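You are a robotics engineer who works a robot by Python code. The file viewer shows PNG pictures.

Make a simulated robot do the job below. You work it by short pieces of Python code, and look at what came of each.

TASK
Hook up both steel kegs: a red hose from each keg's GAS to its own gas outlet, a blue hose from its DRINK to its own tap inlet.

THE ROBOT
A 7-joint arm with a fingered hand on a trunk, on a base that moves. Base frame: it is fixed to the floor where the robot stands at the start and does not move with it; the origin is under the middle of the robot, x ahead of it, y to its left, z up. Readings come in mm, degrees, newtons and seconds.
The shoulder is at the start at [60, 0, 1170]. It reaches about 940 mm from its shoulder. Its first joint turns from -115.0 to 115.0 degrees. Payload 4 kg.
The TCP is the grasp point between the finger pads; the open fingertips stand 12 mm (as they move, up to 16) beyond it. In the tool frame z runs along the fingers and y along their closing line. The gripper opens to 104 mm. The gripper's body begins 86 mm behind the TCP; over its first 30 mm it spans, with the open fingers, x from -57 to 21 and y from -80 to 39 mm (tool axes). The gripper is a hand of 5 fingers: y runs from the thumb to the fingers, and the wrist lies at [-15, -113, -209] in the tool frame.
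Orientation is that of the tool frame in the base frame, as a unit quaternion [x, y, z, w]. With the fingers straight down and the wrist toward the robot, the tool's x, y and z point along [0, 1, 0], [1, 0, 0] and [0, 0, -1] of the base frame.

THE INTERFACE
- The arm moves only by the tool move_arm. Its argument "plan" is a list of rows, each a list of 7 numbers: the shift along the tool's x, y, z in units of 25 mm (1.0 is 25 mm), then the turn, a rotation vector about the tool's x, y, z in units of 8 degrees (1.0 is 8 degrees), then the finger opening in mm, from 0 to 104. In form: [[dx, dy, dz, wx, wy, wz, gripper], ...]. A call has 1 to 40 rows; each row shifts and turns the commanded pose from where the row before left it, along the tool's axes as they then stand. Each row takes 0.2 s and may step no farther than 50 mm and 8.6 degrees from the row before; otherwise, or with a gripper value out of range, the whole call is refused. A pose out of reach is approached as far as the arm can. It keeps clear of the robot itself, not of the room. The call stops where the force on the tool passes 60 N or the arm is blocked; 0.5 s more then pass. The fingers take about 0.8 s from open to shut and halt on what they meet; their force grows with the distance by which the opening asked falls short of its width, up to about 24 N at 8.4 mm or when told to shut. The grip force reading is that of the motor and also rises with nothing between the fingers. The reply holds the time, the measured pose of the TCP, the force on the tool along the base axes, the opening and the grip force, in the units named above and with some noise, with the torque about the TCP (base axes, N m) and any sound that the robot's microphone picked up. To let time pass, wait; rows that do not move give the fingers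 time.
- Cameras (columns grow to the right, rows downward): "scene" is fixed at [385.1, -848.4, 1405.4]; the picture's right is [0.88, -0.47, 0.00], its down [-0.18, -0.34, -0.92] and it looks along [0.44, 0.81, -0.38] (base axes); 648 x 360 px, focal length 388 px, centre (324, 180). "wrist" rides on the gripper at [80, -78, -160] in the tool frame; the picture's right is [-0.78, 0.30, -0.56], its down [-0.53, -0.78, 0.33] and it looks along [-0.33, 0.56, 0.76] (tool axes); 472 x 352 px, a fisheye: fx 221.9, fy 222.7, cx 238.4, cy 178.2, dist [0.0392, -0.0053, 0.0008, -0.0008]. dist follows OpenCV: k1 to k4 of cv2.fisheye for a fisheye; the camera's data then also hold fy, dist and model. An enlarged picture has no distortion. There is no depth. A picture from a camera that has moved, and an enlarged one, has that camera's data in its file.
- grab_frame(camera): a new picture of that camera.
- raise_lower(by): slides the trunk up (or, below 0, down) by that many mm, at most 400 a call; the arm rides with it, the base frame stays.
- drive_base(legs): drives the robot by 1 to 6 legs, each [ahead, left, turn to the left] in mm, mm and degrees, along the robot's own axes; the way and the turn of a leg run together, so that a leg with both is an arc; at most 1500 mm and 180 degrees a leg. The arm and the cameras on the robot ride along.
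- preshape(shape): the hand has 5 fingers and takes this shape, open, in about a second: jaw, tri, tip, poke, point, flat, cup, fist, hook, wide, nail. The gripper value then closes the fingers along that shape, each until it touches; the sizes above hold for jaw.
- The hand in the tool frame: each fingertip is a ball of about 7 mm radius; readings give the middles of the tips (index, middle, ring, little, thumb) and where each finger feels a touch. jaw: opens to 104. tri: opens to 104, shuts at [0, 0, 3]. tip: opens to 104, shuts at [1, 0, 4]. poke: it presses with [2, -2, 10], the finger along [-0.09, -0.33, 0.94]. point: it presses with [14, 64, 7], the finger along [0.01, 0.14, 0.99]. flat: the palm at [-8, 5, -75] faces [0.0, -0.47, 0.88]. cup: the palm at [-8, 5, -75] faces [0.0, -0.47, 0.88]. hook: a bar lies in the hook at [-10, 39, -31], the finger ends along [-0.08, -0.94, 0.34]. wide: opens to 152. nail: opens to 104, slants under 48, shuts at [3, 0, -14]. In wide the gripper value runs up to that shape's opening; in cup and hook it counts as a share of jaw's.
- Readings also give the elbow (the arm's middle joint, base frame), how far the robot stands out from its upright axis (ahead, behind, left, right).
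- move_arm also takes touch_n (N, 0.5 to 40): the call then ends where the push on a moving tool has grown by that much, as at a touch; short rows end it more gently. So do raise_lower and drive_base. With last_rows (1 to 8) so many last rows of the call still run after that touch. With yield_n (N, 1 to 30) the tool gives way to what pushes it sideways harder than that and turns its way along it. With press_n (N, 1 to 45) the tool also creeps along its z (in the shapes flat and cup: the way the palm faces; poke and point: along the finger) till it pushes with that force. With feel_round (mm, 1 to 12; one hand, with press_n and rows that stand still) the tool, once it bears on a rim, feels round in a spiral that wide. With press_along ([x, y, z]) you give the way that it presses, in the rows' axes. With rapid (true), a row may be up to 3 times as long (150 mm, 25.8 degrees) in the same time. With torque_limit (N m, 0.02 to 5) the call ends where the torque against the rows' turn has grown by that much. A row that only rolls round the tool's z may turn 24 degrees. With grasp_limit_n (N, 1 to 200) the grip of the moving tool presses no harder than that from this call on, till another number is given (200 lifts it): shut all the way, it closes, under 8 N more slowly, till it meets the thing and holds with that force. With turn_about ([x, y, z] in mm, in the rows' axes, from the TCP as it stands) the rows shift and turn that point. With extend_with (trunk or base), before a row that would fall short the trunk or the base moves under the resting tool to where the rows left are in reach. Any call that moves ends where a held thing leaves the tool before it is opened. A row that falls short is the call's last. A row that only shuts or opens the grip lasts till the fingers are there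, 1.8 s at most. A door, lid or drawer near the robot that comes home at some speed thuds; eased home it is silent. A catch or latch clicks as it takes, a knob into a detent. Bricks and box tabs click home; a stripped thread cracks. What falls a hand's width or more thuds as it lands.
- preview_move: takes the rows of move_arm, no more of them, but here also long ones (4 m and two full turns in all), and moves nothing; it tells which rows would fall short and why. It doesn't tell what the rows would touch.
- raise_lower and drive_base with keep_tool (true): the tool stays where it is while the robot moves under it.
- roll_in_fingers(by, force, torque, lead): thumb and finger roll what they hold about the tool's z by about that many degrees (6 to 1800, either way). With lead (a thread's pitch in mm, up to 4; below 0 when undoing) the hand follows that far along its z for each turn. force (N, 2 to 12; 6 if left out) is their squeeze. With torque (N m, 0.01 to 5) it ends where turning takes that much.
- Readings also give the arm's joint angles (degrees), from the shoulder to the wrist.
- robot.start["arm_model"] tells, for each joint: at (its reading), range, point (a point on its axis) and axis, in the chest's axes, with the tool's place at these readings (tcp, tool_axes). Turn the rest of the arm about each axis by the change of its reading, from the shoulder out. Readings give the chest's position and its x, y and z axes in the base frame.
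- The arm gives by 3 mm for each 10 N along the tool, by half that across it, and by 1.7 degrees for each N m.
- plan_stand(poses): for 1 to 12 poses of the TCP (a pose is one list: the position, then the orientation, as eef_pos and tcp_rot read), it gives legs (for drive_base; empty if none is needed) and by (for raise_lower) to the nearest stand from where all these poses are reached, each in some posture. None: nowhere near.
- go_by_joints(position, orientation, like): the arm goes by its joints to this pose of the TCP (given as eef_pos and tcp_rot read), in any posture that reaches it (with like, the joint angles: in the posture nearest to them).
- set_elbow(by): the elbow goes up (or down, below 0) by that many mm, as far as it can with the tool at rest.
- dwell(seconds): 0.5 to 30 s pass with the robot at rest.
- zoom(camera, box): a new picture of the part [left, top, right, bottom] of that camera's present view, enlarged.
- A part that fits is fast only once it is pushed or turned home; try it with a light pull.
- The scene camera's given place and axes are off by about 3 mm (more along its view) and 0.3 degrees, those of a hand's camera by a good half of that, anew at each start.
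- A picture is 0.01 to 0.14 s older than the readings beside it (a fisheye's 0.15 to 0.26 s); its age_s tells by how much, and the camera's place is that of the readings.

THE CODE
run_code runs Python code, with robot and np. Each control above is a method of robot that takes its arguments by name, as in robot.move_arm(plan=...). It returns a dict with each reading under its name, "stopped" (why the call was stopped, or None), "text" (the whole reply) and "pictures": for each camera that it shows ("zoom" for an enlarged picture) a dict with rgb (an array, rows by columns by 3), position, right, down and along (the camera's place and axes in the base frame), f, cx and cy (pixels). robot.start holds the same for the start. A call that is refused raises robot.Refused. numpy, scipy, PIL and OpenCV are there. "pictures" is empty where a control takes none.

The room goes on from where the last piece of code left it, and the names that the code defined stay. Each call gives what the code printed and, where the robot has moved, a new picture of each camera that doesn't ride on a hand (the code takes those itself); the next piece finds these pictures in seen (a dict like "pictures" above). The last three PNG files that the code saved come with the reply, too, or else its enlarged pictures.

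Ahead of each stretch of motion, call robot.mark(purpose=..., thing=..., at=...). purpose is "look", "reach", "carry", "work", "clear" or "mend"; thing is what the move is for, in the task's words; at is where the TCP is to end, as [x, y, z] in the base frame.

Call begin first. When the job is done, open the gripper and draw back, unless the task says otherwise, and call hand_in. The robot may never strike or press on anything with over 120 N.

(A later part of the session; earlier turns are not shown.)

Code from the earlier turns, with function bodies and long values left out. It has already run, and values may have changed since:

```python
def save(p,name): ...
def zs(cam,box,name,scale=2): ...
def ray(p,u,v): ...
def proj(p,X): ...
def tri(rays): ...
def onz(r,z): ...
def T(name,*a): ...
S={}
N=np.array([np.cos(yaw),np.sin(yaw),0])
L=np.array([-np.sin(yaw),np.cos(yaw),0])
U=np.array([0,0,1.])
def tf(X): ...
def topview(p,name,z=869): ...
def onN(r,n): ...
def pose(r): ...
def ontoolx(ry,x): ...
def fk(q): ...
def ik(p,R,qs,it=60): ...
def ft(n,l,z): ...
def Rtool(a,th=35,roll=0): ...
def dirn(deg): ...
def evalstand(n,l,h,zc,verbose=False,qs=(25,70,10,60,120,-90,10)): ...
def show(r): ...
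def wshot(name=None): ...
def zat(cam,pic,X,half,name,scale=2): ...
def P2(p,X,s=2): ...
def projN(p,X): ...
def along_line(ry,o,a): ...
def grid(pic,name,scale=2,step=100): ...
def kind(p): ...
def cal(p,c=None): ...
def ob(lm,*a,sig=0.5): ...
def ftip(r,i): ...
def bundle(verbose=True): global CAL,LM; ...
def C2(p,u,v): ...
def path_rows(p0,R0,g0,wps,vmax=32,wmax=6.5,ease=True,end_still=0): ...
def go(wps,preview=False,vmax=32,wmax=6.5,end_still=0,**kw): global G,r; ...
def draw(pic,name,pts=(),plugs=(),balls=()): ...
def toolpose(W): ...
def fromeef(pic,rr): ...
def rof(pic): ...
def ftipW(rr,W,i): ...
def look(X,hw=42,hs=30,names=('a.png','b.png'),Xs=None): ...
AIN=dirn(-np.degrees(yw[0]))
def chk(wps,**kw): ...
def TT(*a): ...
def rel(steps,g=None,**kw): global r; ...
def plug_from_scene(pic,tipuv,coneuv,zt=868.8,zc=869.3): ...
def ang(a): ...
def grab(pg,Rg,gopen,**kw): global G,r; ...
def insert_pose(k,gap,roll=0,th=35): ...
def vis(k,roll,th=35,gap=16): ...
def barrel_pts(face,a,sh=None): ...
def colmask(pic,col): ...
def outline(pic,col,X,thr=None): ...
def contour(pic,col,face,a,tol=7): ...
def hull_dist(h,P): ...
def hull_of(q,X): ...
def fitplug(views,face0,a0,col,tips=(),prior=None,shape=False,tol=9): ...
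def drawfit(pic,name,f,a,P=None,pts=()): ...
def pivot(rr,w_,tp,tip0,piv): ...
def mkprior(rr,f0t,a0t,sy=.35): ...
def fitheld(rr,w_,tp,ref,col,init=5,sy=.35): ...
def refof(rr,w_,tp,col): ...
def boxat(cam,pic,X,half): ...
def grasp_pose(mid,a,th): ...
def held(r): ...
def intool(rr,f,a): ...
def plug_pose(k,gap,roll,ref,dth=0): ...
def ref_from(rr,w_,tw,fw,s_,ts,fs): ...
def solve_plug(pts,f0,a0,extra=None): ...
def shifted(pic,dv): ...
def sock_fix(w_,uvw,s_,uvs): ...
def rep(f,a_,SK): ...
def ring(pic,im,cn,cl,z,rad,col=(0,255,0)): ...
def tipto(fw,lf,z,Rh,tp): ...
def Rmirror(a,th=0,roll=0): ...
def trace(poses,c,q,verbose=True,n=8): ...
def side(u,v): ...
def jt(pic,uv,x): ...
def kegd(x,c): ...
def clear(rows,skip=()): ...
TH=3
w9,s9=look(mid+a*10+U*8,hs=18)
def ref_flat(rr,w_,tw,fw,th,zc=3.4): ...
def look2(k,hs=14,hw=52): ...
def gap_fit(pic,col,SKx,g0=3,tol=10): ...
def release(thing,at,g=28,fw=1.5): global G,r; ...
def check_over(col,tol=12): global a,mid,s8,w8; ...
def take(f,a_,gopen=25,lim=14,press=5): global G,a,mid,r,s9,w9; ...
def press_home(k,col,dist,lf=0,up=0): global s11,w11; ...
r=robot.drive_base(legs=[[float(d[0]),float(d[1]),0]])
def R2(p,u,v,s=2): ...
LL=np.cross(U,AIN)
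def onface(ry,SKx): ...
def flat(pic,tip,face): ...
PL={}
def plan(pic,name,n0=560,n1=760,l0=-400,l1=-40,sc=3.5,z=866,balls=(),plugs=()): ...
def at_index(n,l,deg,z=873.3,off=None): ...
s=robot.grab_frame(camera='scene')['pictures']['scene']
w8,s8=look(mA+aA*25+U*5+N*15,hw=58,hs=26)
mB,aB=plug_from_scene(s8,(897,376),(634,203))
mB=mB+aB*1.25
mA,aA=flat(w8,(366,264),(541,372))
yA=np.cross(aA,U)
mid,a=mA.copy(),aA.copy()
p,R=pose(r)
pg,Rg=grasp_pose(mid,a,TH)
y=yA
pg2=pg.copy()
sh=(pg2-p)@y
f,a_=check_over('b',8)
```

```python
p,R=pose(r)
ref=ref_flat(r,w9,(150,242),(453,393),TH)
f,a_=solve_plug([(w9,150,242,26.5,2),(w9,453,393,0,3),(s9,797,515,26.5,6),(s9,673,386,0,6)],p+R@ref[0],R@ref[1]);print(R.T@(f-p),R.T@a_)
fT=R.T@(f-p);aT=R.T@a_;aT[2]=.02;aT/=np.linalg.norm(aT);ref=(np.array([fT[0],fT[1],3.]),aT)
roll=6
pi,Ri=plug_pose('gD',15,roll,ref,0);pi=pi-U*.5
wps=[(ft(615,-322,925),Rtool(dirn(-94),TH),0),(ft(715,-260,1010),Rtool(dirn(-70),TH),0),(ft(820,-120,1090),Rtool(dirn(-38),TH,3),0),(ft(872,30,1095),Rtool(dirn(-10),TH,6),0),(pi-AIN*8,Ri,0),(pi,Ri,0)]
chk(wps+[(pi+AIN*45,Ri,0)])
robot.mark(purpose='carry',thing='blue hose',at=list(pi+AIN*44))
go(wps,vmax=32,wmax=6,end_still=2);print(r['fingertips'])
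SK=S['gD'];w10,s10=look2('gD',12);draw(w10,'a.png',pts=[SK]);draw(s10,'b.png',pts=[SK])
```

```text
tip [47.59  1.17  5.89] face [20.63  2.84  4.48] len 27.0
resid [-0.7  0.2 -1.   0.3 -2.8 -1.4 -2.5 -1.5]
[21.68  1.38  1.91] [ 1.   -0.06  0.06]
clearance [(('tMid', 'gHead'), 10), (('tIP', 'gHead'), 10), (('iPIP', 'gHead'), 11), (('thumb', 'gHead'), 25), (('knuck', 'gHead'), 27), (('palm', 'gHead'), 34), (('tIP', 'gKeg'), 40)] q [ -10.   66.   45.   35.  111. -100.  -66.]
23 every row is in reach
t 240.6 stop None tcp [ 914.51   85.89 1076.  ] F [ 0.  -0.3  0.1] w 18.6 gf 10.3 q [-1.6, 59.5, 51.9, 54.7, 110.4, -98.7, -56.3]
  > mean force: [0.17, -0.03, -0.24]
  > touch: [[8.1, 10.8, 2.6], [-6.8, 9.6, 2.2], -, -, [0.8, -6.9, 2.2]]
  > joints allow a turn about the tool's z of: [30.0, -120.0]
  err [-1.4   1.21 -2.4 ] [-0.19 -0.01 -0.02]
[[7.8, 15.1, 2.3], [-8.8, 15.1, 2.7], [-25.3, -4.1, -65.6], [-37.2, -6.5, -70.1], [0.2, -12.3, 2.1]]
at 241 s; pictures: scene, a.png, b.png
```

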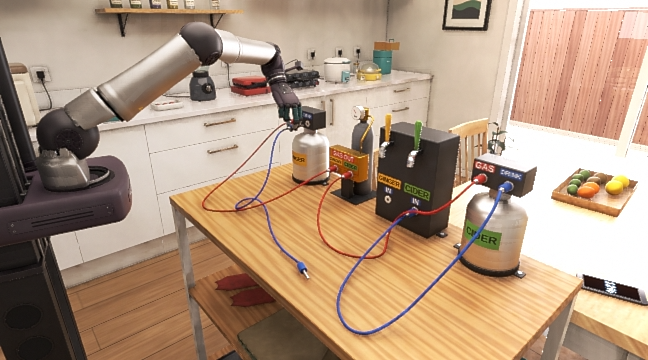

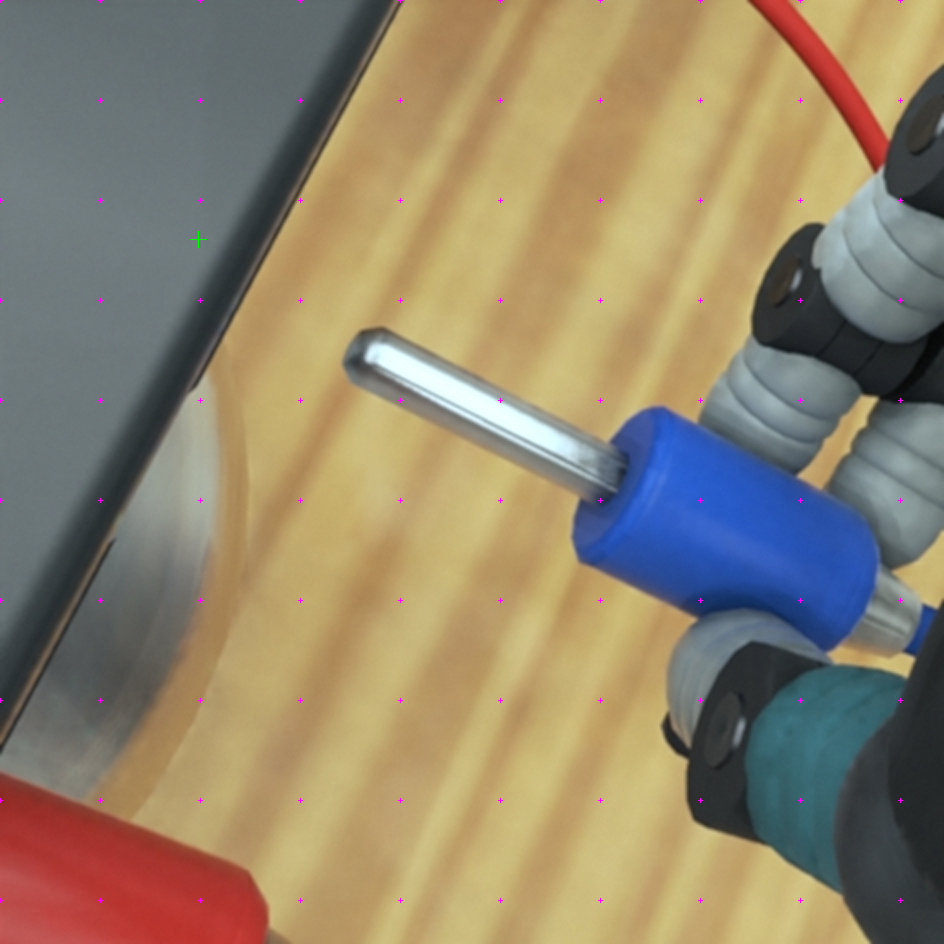

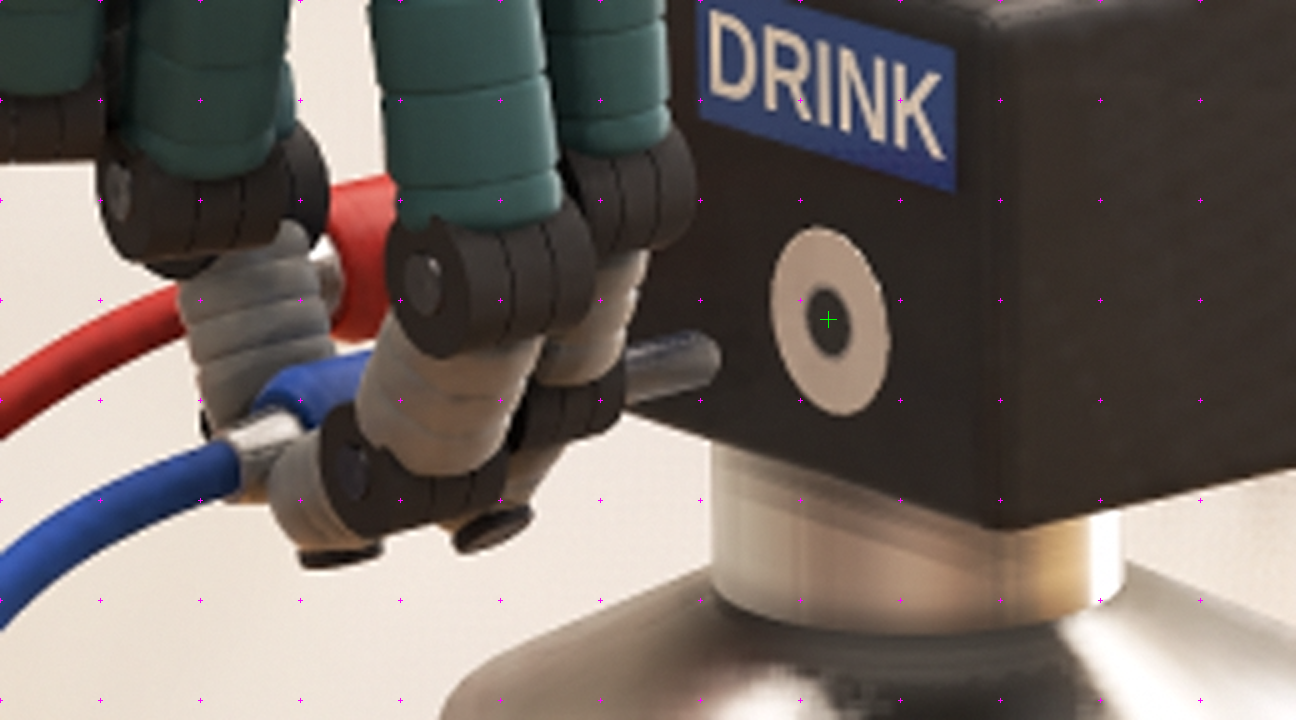

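```python
p,R=pose(r)
SK=onface(C2(s10,829,322),S['gD']);print(tf(SK))
f,a_=solve_plug([(w10,372,357,26.5,2),(w10,612,473,0,3),(s10,695,359,26.5,4),(s10,226,469,-37,5)],p+R@ref[0],R@ref[1]);d0=rep(f,a_,SK)
print('in tool',R.T@(f-p),R.T@a_)
for uv in [(402,1),(240,305),(160,447)]:
    X=onz(C2(w10,*uv),1115);print('edge fwd',(X-SK)@AIN,tf(X))
for dn in (2,1,0,-1):
    X=onface(C2(s10,695,359),SK+AIN*(d0[0]+dn));print(dn,(X-SK)@LL,(X-SK)[2])
drawfit(w10,'a.png',S['gG'],AIN);drawfit(s10,'b.png',f,a_,pts=[f-a_*37,SK])
```

```text
[ 982.     81.45 1075.78]
resid [ 0.2 -0.8 -1.4 -0.9 -3.2  0.2 -0.3 -0.3]
ball centre from socket (fwd,left,up) [-19.37   1.68  -1.43] pitch 0.7 yaw 1.9
in tool [21.78  1.73  2.12] [ 1.   -0.09  0.01]
edge fwd -2.2403583416529784 [ 979.62   70.37 1115.  ]
edge fwd -2.350527942404067 [ 979.86   98.34 1115.  ]
edge fwd -2.143208824310388 [ 980.21  109.92 1115.  ]
2 1.9538105131118368 -1.7174994917372715
1 0.640311431191914 -1.2866943732287837
0 -0.673187650727786 -0.8558892547205232
-1 -1.9866867326476845 -0.42508413621203545
at 241 s; pictures: a.png, b.png
```

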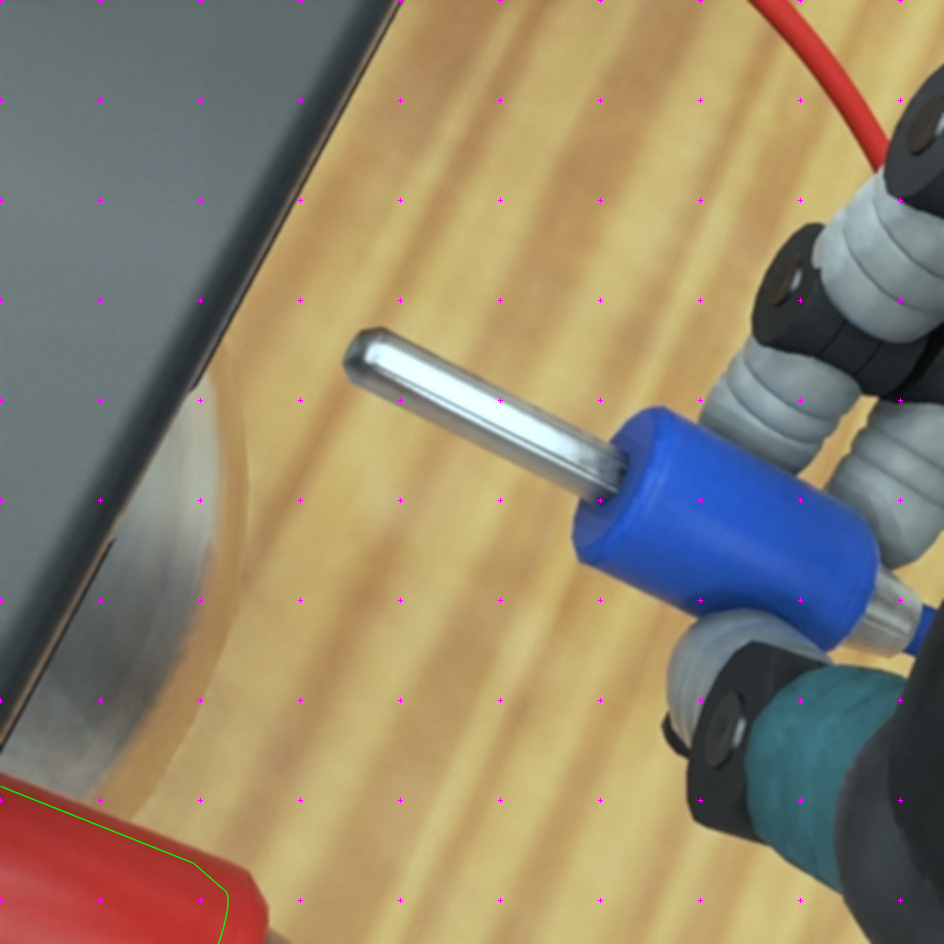

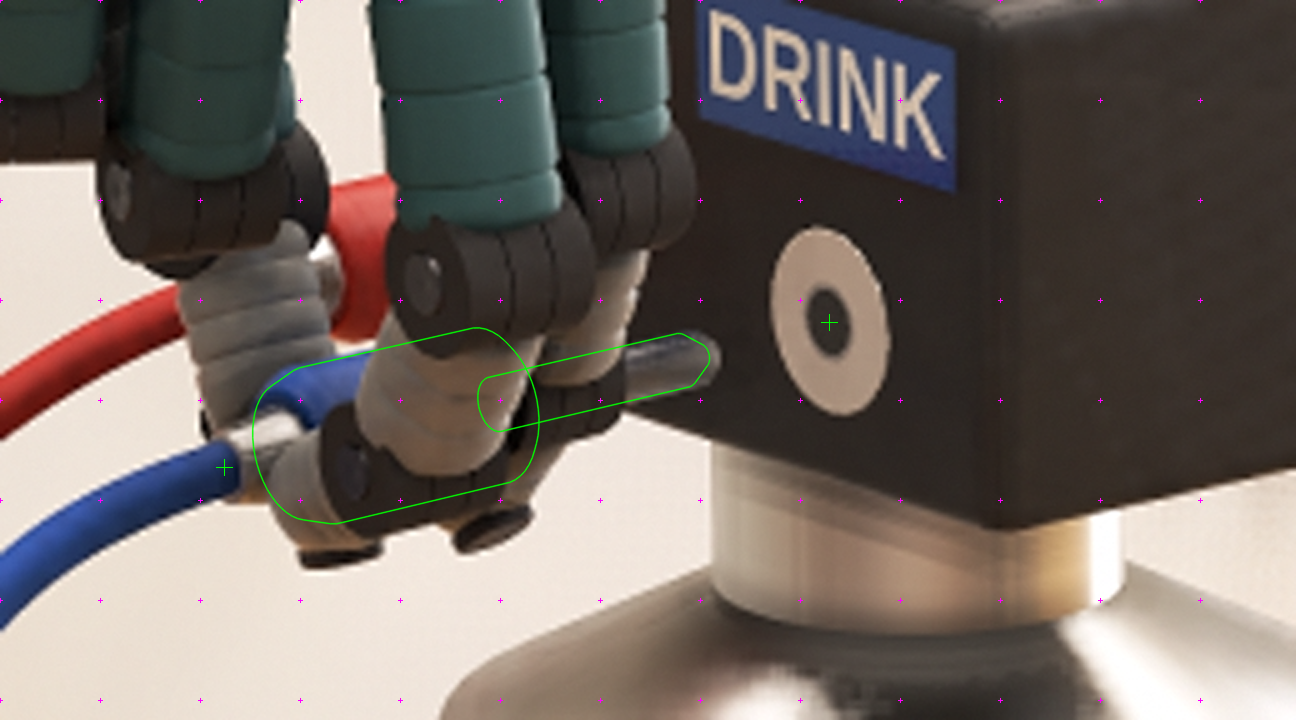

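```python
p,R=pose(r)
robot.mark(purpose='work',thing='blue hose',at=list(p+AIN*43))
rel([(4,-1.2,.9),(4,-1.2,.9),(4,0,0),(4,0,0),(4,0,0),(4,.3,.3),(3,.3,.3)],touch_n=4);print(r['fingertips'])
w11,s11=look2('gD',12);p,R=pose(r)
f,a_,Ps=fitplug([w11],p+R@np.array([21.8,1.7,2.1]),R@ref[1],'b',prior=lambda f,a:np.tile([(f+a*(-(f-SK)@AIN)-SK)[2]/.5,(a[2]*57-1)/2],20));rep(f,a_,SK);print('gap',(SK-f)@AIN);drawfit(w11,'a.png',f,a_,Ps[0]);drawfit(s11,'b.png',f,a_,pts=[f-a_*37])
for g in (16,18,20): print(g,P2(cal(s11),SK-AIN*(g+37)))
```

```text
t 243.1 stop stopped in row 7: the force on the tool changed by as much as was asked; the commanded pose now lies on the row's line, as far along as the tool got tcp [ 941.08   83.26 1079.2 ] F [-3.8 -1.5 -0.4] w 16.4 gf 13.7 q [-5.4, 63.4, 50.5, 44.0, 108.7, -100.5, -61.7]
  > touch: [[8.2, 10.1, 4.3], [-6.1, 10.3, 3.3], -, -, [1.0, -7.0, 2.6]]
  > joints allow a turn about the tool's z of: [20.0, -110.0]
  > stopped in row 7: the force on the tool changed by as much as was asked; the commanded pose now lies on the row's line, as far along as the tool got
[[9.0, 15.3, 3.8], [-9.6, 14.0, 2.9], [-25.3, -4.1, -65.6], [-37.2, -6.5, -70.1], [0.2, -12.3, 2.1]]
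ball centre from socket (fwd,left,up) [ 4.17 -1.35  0.06] pitch 1.5 yaw 1.1
gap 22.312930453193676
16 [445.87 400.49]
18 [431.04 403.53]
20 [416.18 406.58]
at 243 s; pictures: scene, a.png, b.png
```

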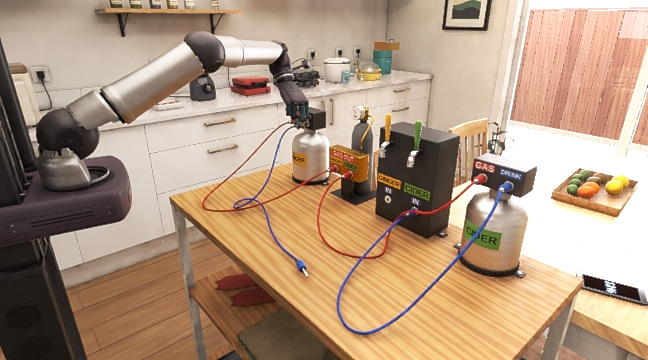

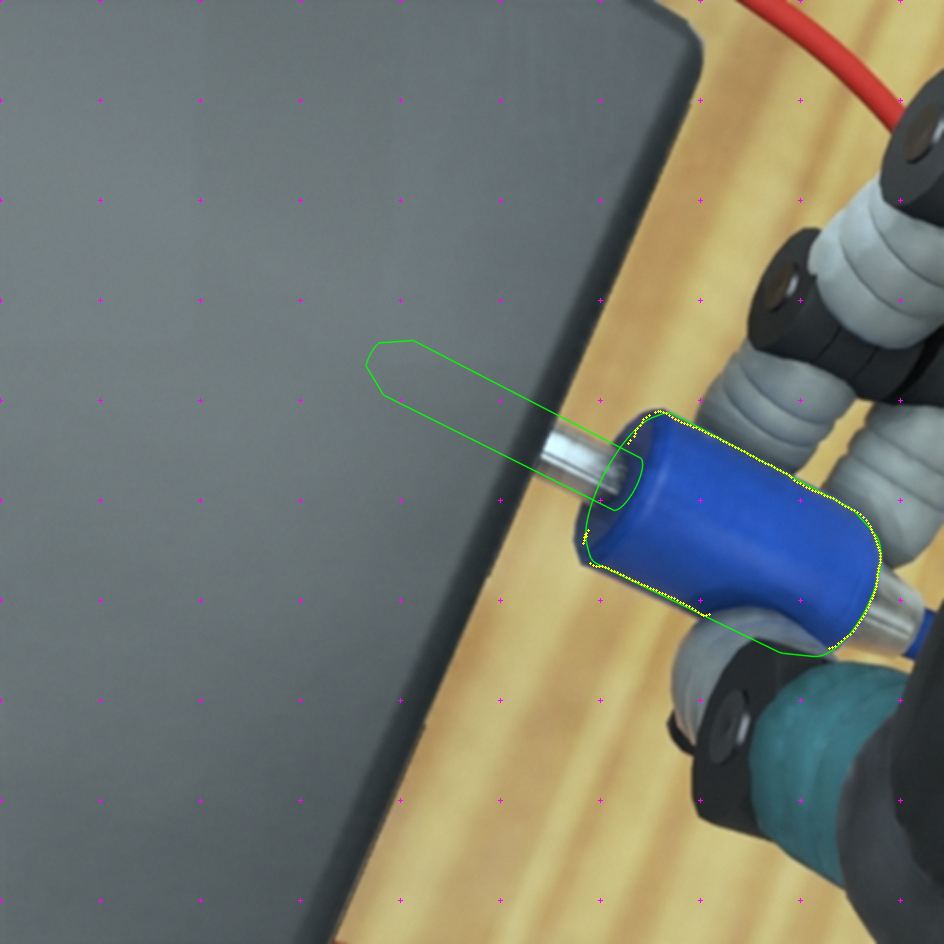

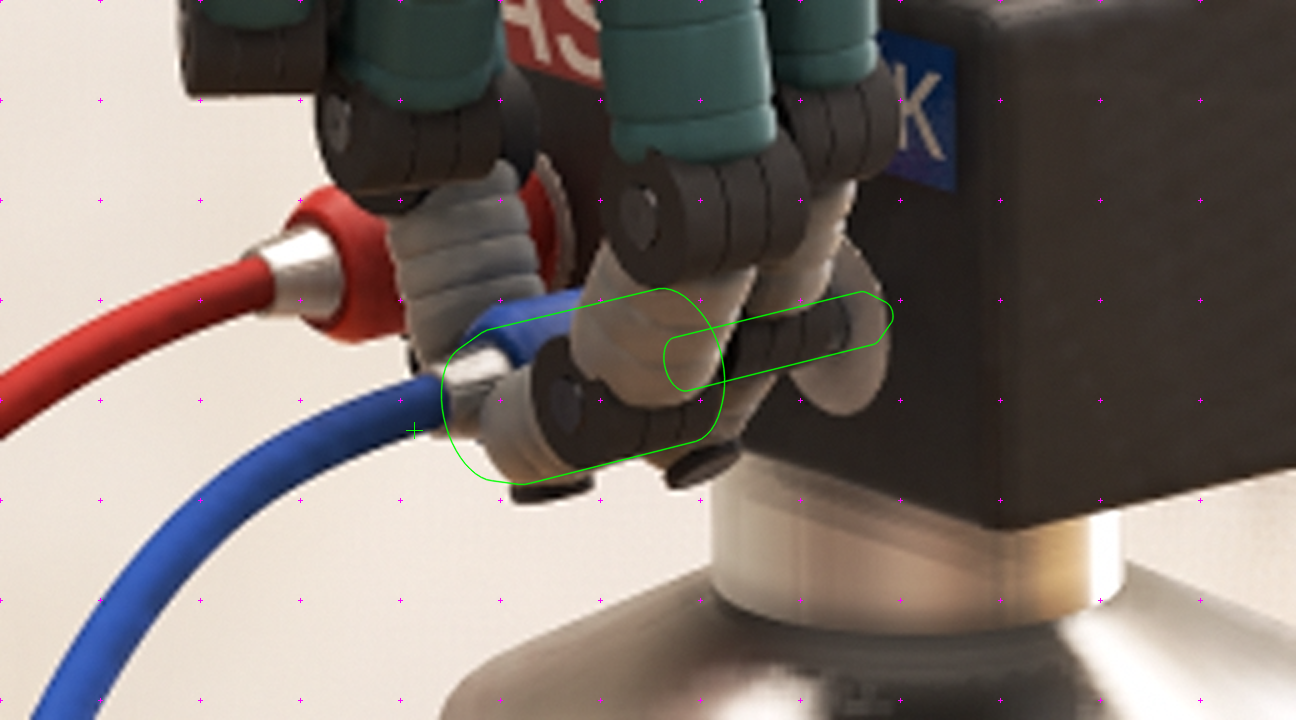

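```python
p,R=pose(r)
robot.mark(purpose='work',thing='blue hose',at=list(p+AIN*20))
dist=28.5;n=7;st=(dist-4)/n
rel([(0,0,0),(2,0,-.1),(2,0,-.1)]+[(st,0,0)]*n+[(0,0,0)],touch_n=24,grasp_limit_n=200);print(r['fingertips'])
w11,s11=look2('gD',12);draw(w11,'a.png');drawfit(s11,'b.png',SK,AIN,pts=[SK-AIN*37])
```

```text
t 245.6 stop None tcp [ 963.03   82.39 1079.8 ] F [-22.8  -1.3  -1.4] w 12.9 gf 24.2 q [-10.5, 68.5, 48.8, 30.4, 106.7, -102.8, -68.4]
  > touch: [[7.6, 10.6, 3.6], [-9.0, 11.2, 3.2], -, -, [-2.2, -7.3, 1.6]]
  > joints allow a turn about the tool's z of: [10.0, -110.0]
  > heard: snap
[[8.4, 13.4, 3.7], [-11.2, 13.7, 3.4], [-25.3, -4.1, -65.6], [-37.2, -6.5, -70.1], [-3.1, -12.1, 2.2]]
at 246 s; pictures: scene, a.png, b.png
```

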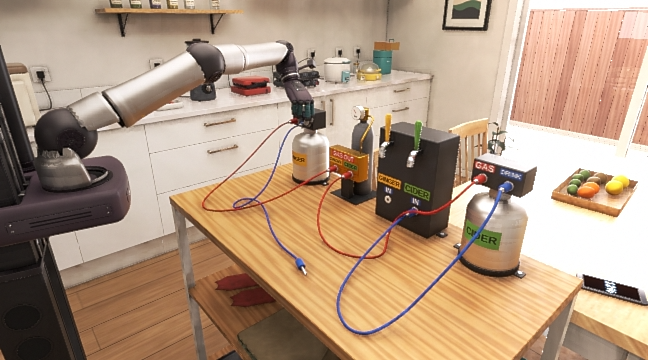

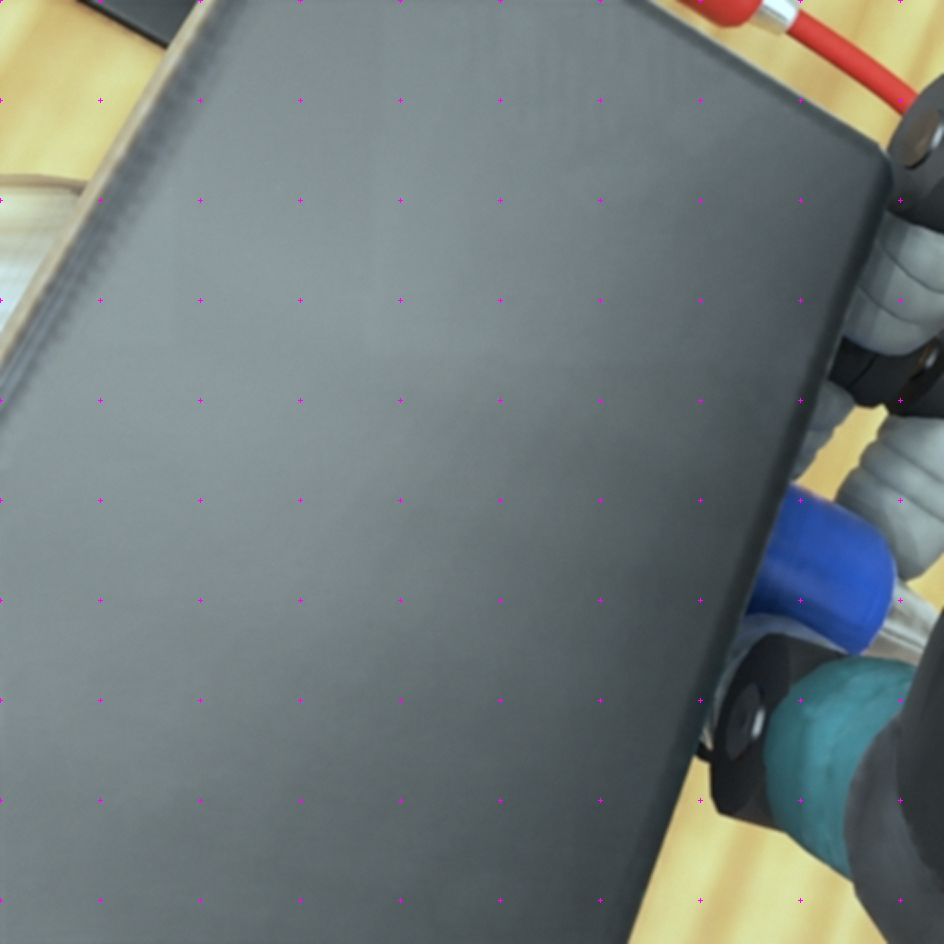

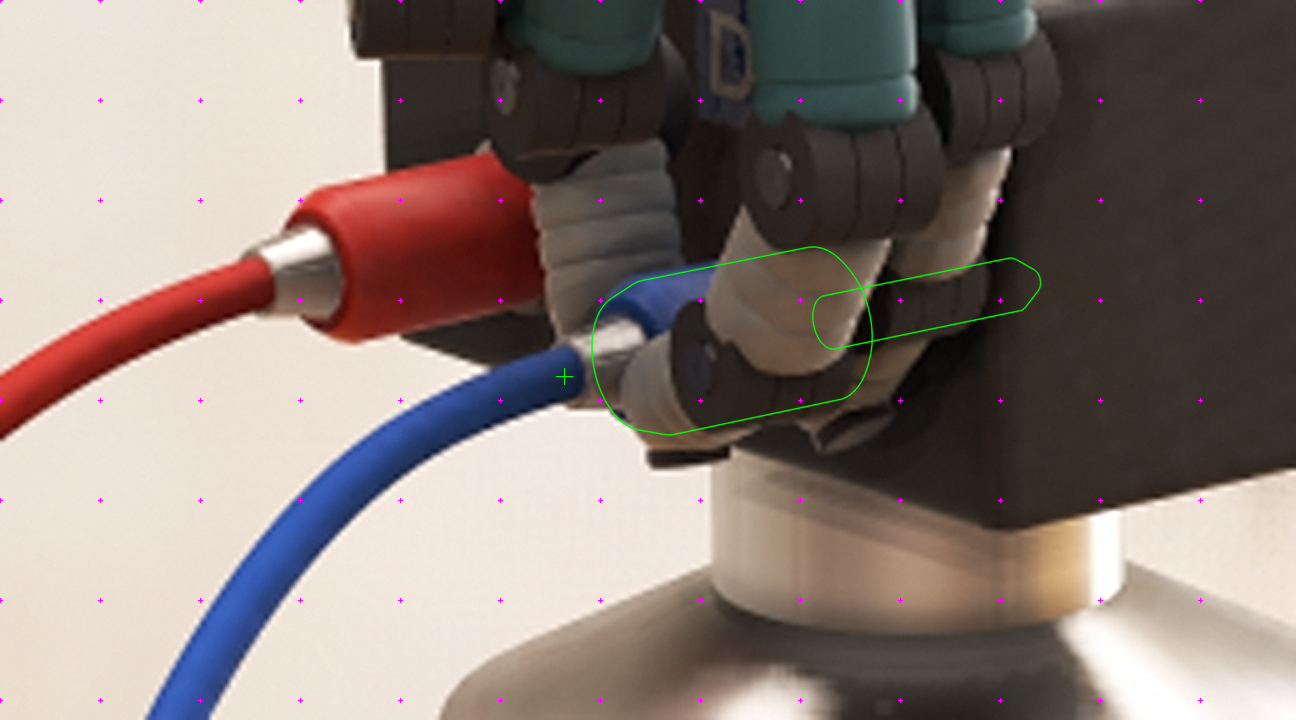

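```python
p,R=pose(r)
robot.mark(purpose='work',thing='blue hose',at=list(p-AIN*14.5))
rel([(-4.8,0,0),(-4.8,0,0),(-5,0,0),(0,0,0),(0,0,0),(0,0,0)])
w11,s11=look2('gD',12);drawfit(s11,'b.png',SK,AIN,pts=[SK-AIN*37])
zb=zat('scene',cal(s),ft(642,-305,869),15,'a.png');draw(zb,'a.png')
zz=zs('scene',[170,115,440,285],'c.png')
```

```text
t 247.1 stop None tcp [ 958.86   83.44 1078.9 ] F [ 6.5 -0.1 -1.8] w 12.7 gf 24.0 q [-7.6, 65.6, 49.9, 37.9, 107.5, -101.1, -64.6]
  > mean force: [4.42, 1.15, -1.78]
  > touch: [[9.6, 11.6, 3.1], [-5.8, 9.4, 2.9], -, -, [1.8, -7.3, 1.9]]
  > joints allow a turn about the tool's z of: [10.0, -110.0]
at 247 s; pictures: scene, b.png, a.png, c.png
```

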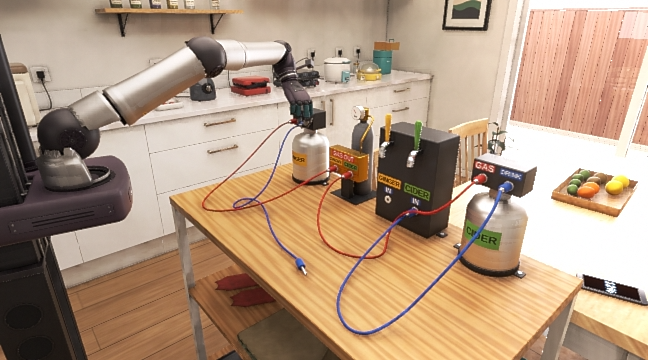

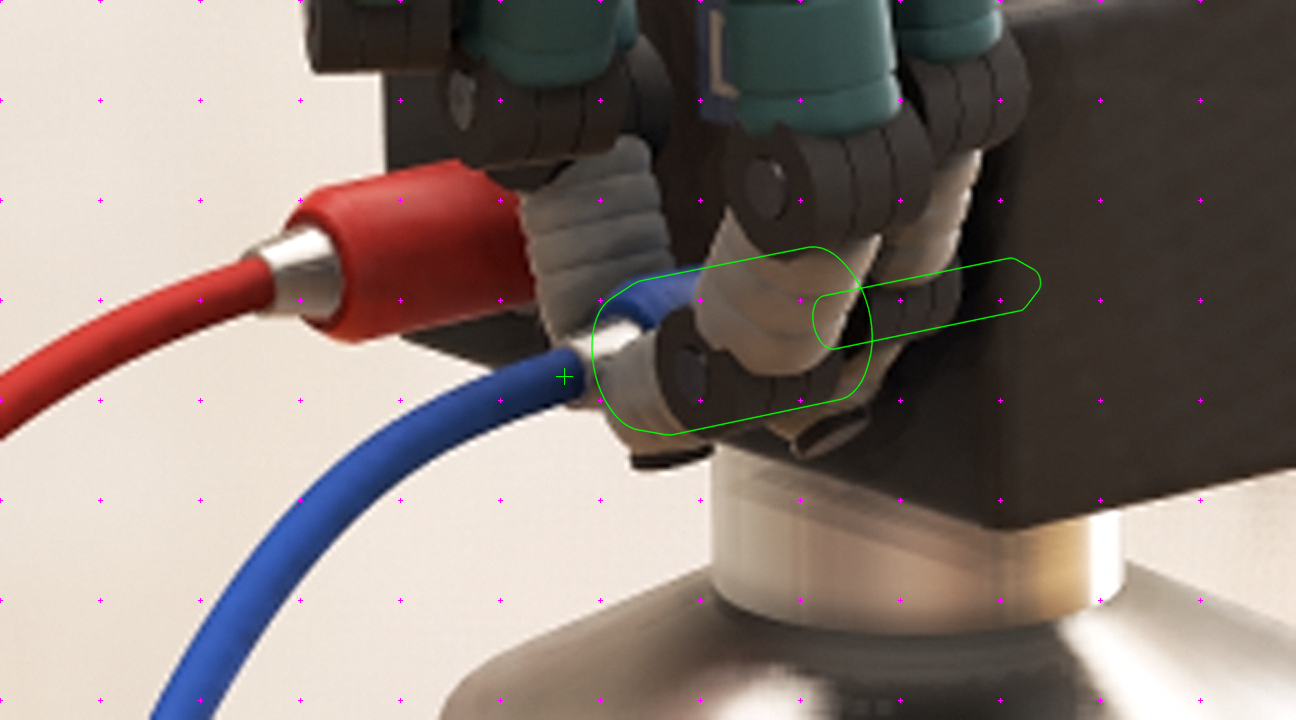

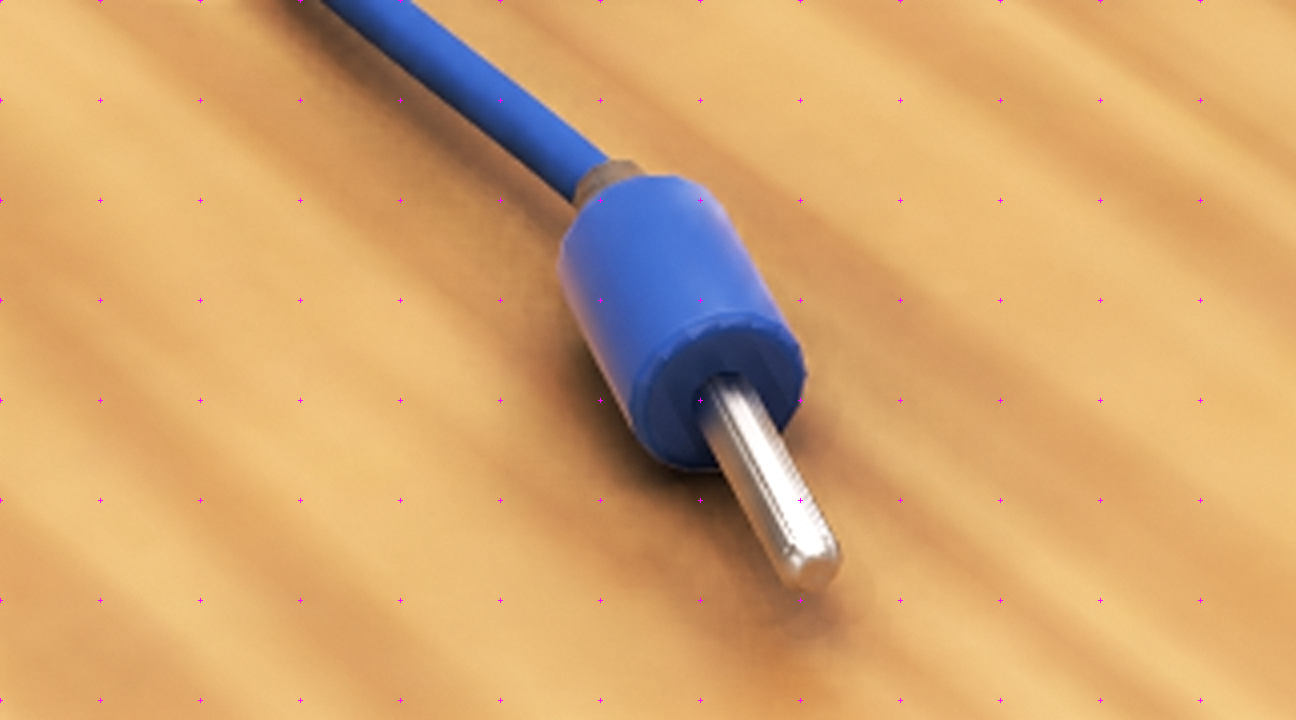

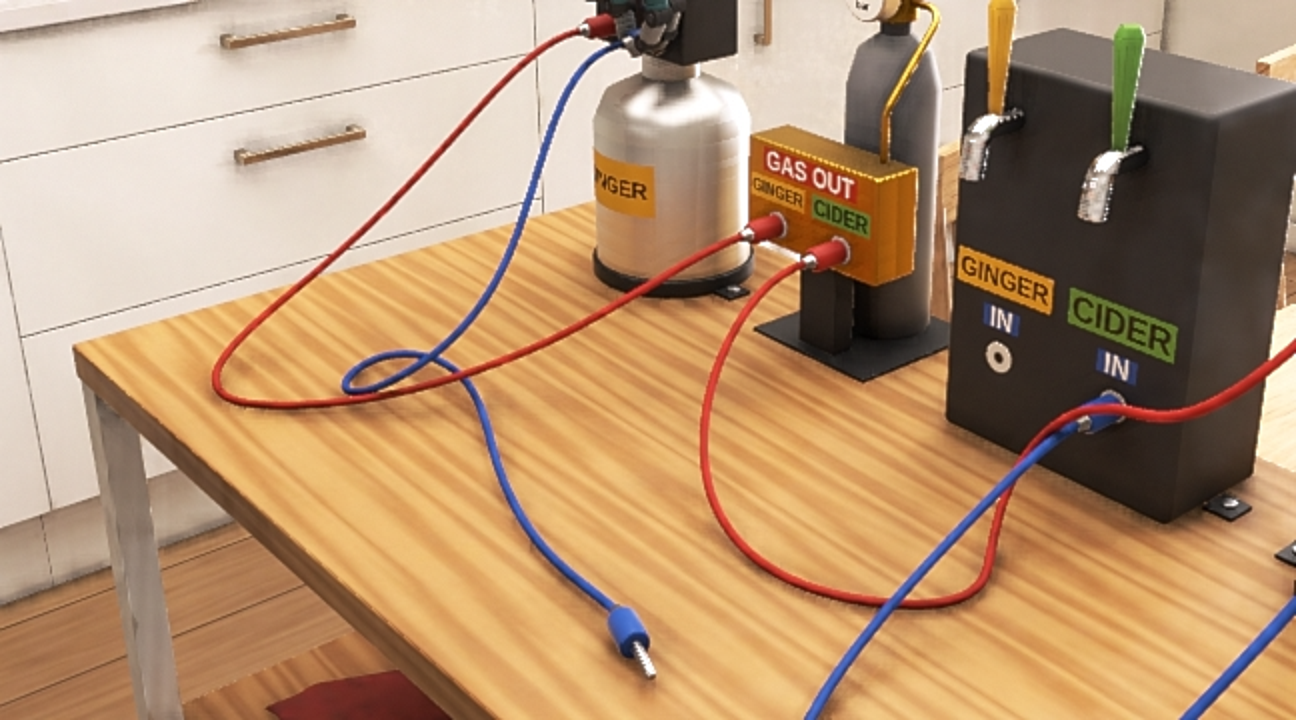

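```python
mid,a=flat(zb,(809,556),(727,398))
f,a_,Ps=fitplug([zb],mid+a*13.75,a,'b',tips=[(zb,809,556)],prior=lambda f,a:np.tile([(f[2]-869.2)/1.,a[2]*57/1.],40))
mid=f-a_*13.75;mid[2]=869;a=a_*[1,1,0];a/=np.linalg.norm(a);print(tf(mid),ang(a))
TH=9;BACK=6.6
pg,Rg=grasp_pose(mid,a,TH)
p,R=pose(r)
wps=[(p-AIN*22+U*30,R,25),(ft(875,35,1110),Rtool(dirn(-14),4,4),25),(ft(760,-150,1040),Rtool(dirn(-60),6),26),(pg+U*62+L*12+N*10,Rtool(dirn(ang(a)+7),TH),26),(pg+U*22,Rg,26)]
chk(wps)
release('blue hose',p-AIN*22+U*30,g=25)
robot.mark(purpose='reach',thing='blue hose',at=list(pg))
go(wps,vmax=38,wmax=6.5,end_still=2);print(r['fingertips'])
f,a_=check_over('b',10)
```

```text
[ 649.22 -301.17  869.1 ] -111.3 26.6
[ 648.67 -300.43  869.  ] -109.97918695841697
clearance [(('tIP', 'gHead'), 20), (('iPIP', 'gHead'), 21), (('tMid', 'gHead'), 27), (('knuck', 'gHead'), 40), (('tIP', 'table'), 42), (('thumb', 'gHead'), 43), (('knuck', 'table'), 52)] q [ 42.  69.  35.  66. 135. -94.   8.]
21 every row is in reach
t 248.8 stop None tcp [ 956.42   81.74 1080.3 ] F [-0.3  0.5  0. ] w 26.5 gf 0.1 q [-7.6, 65.7, 49.8, 37.7, 107.5, -101.2, -64.9]
  > joints allow a turn about the tool's z of: [10.0, -110.0]
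t 254.1 stop None tcp [ 651.65 -293.25  891.3 ] F [-0.1  0.7  0. ] w 26.9 gf 0.0 q [41.4, 68.9, 32.9, 65.2, 136.7, -93.0, 7.2]
  > mean force: [0.15, -0.2, 0.06]
  > joints allow a turn about the tool's z of: [180.0, -360.0]
  err [ 1.49  0.16 -2.96] [ 0.12 -0.33  0.02]
[[9.2, 19.9, 3.4], [-9.2, 20.9, 4.9], [-24.8, -6.1, -55.4], [-36.0, -9.0, -61.6], [1.2, -20.5, 2.4]]
was [ 648.67 -300.43  869.  ] -110.0 now [ 649.72 -297.45  869.04] -111.2
at 254 s; pictures: scene, a.png, b.png
```

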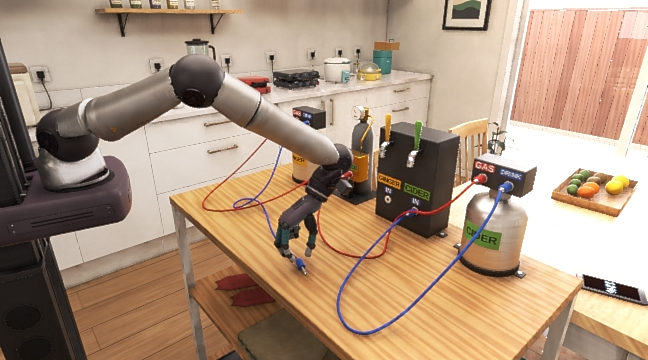

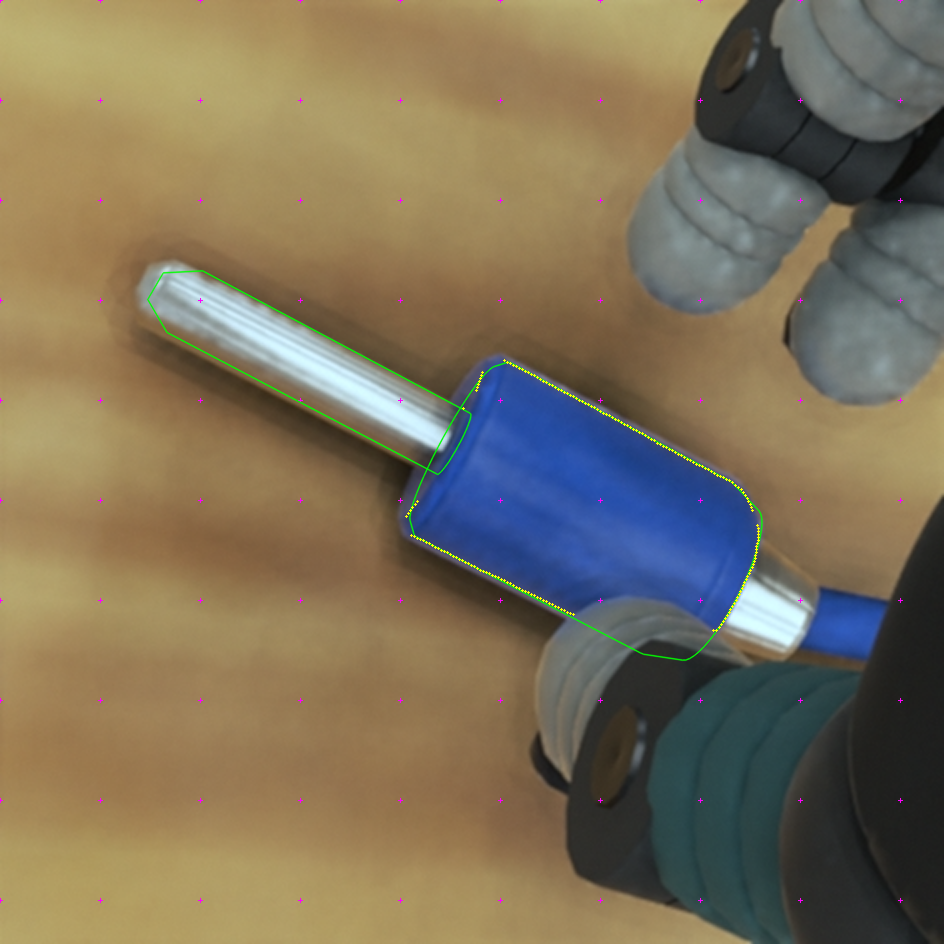

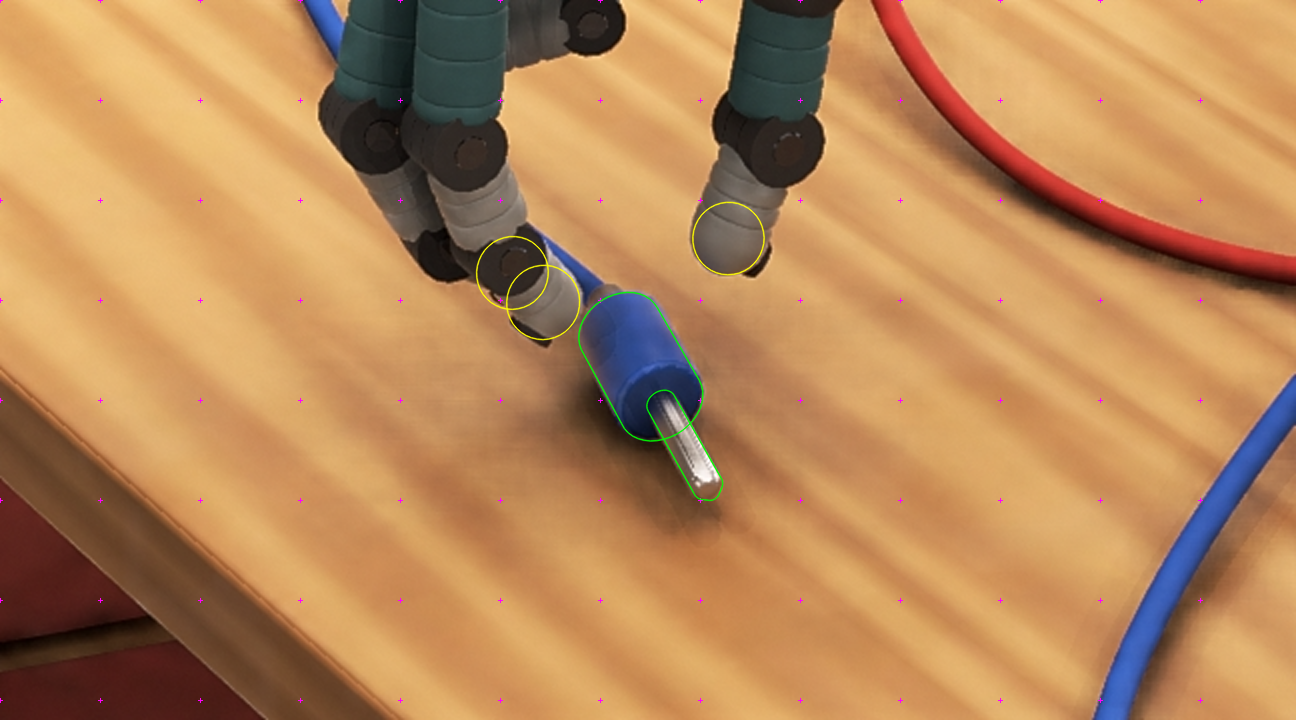

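```python
take(f+a_*.7,a_,gopen=26)
```

```text
t 255.6 stop None tcp [ 650.44 -291.33  873.1 ] F [-0.6  0.6  4.1] w 27.2 gf 0.0 q [40.7, 71.6, 32.3, 63.7, 136.8, -92.8, 8.4]
  > touch: [-, [-12.4, 18.0, 11.3], -, -, -]
  > joints allow a turn about the tool's z of: [180.0, -360.0]
  err [-0.67 -0.23  3.84] [ 0.01  0.55 -0.01]
t 257.0 stop None tcp [ 650.36 -290.8   872.8 ] F [-0.8  0.4  2.9] w 14.0 gf 13.5 q [40.7, 71.6, 32.3, 63.8, 136.8, -92.8, 8.5]
  > mean force: [-1.61, 0.05, 4.6]
  > touch: [[7.7, 8.5, 4.3], [-10.3, 8.9, 6.5], -, -, [-0.3, -9.0, 2.9]]
  > joints allow a turn about the tool's z of: [180.0, -360.0]
t 258.1 stop None tcp [ 651.54 -289.64  881.2 ] F [-0.3  0.1 -1.1] w 11.7 gf 9.7 q [41.0, 70.5, 32.5, 64.3, 137.0, -93.2, 8.4]
  > touch: [[8.8, 8.7, 4.1], [-7.8, 5.9, 2.9], -, -, [0.4, -8.7, 2.7]]
  > joints allow a turn about the tool's z of: [180.0, -360.0]
[[9.2, 12.7, 4.6], [-8.7, 10.4, 3.3], [-24.8, -6.0, -65.2], [-37.5, -6.5, -70.2], [0.1, -14.4, 2.5]]
at 258 s; pictures: scene, a.png, b.png
```

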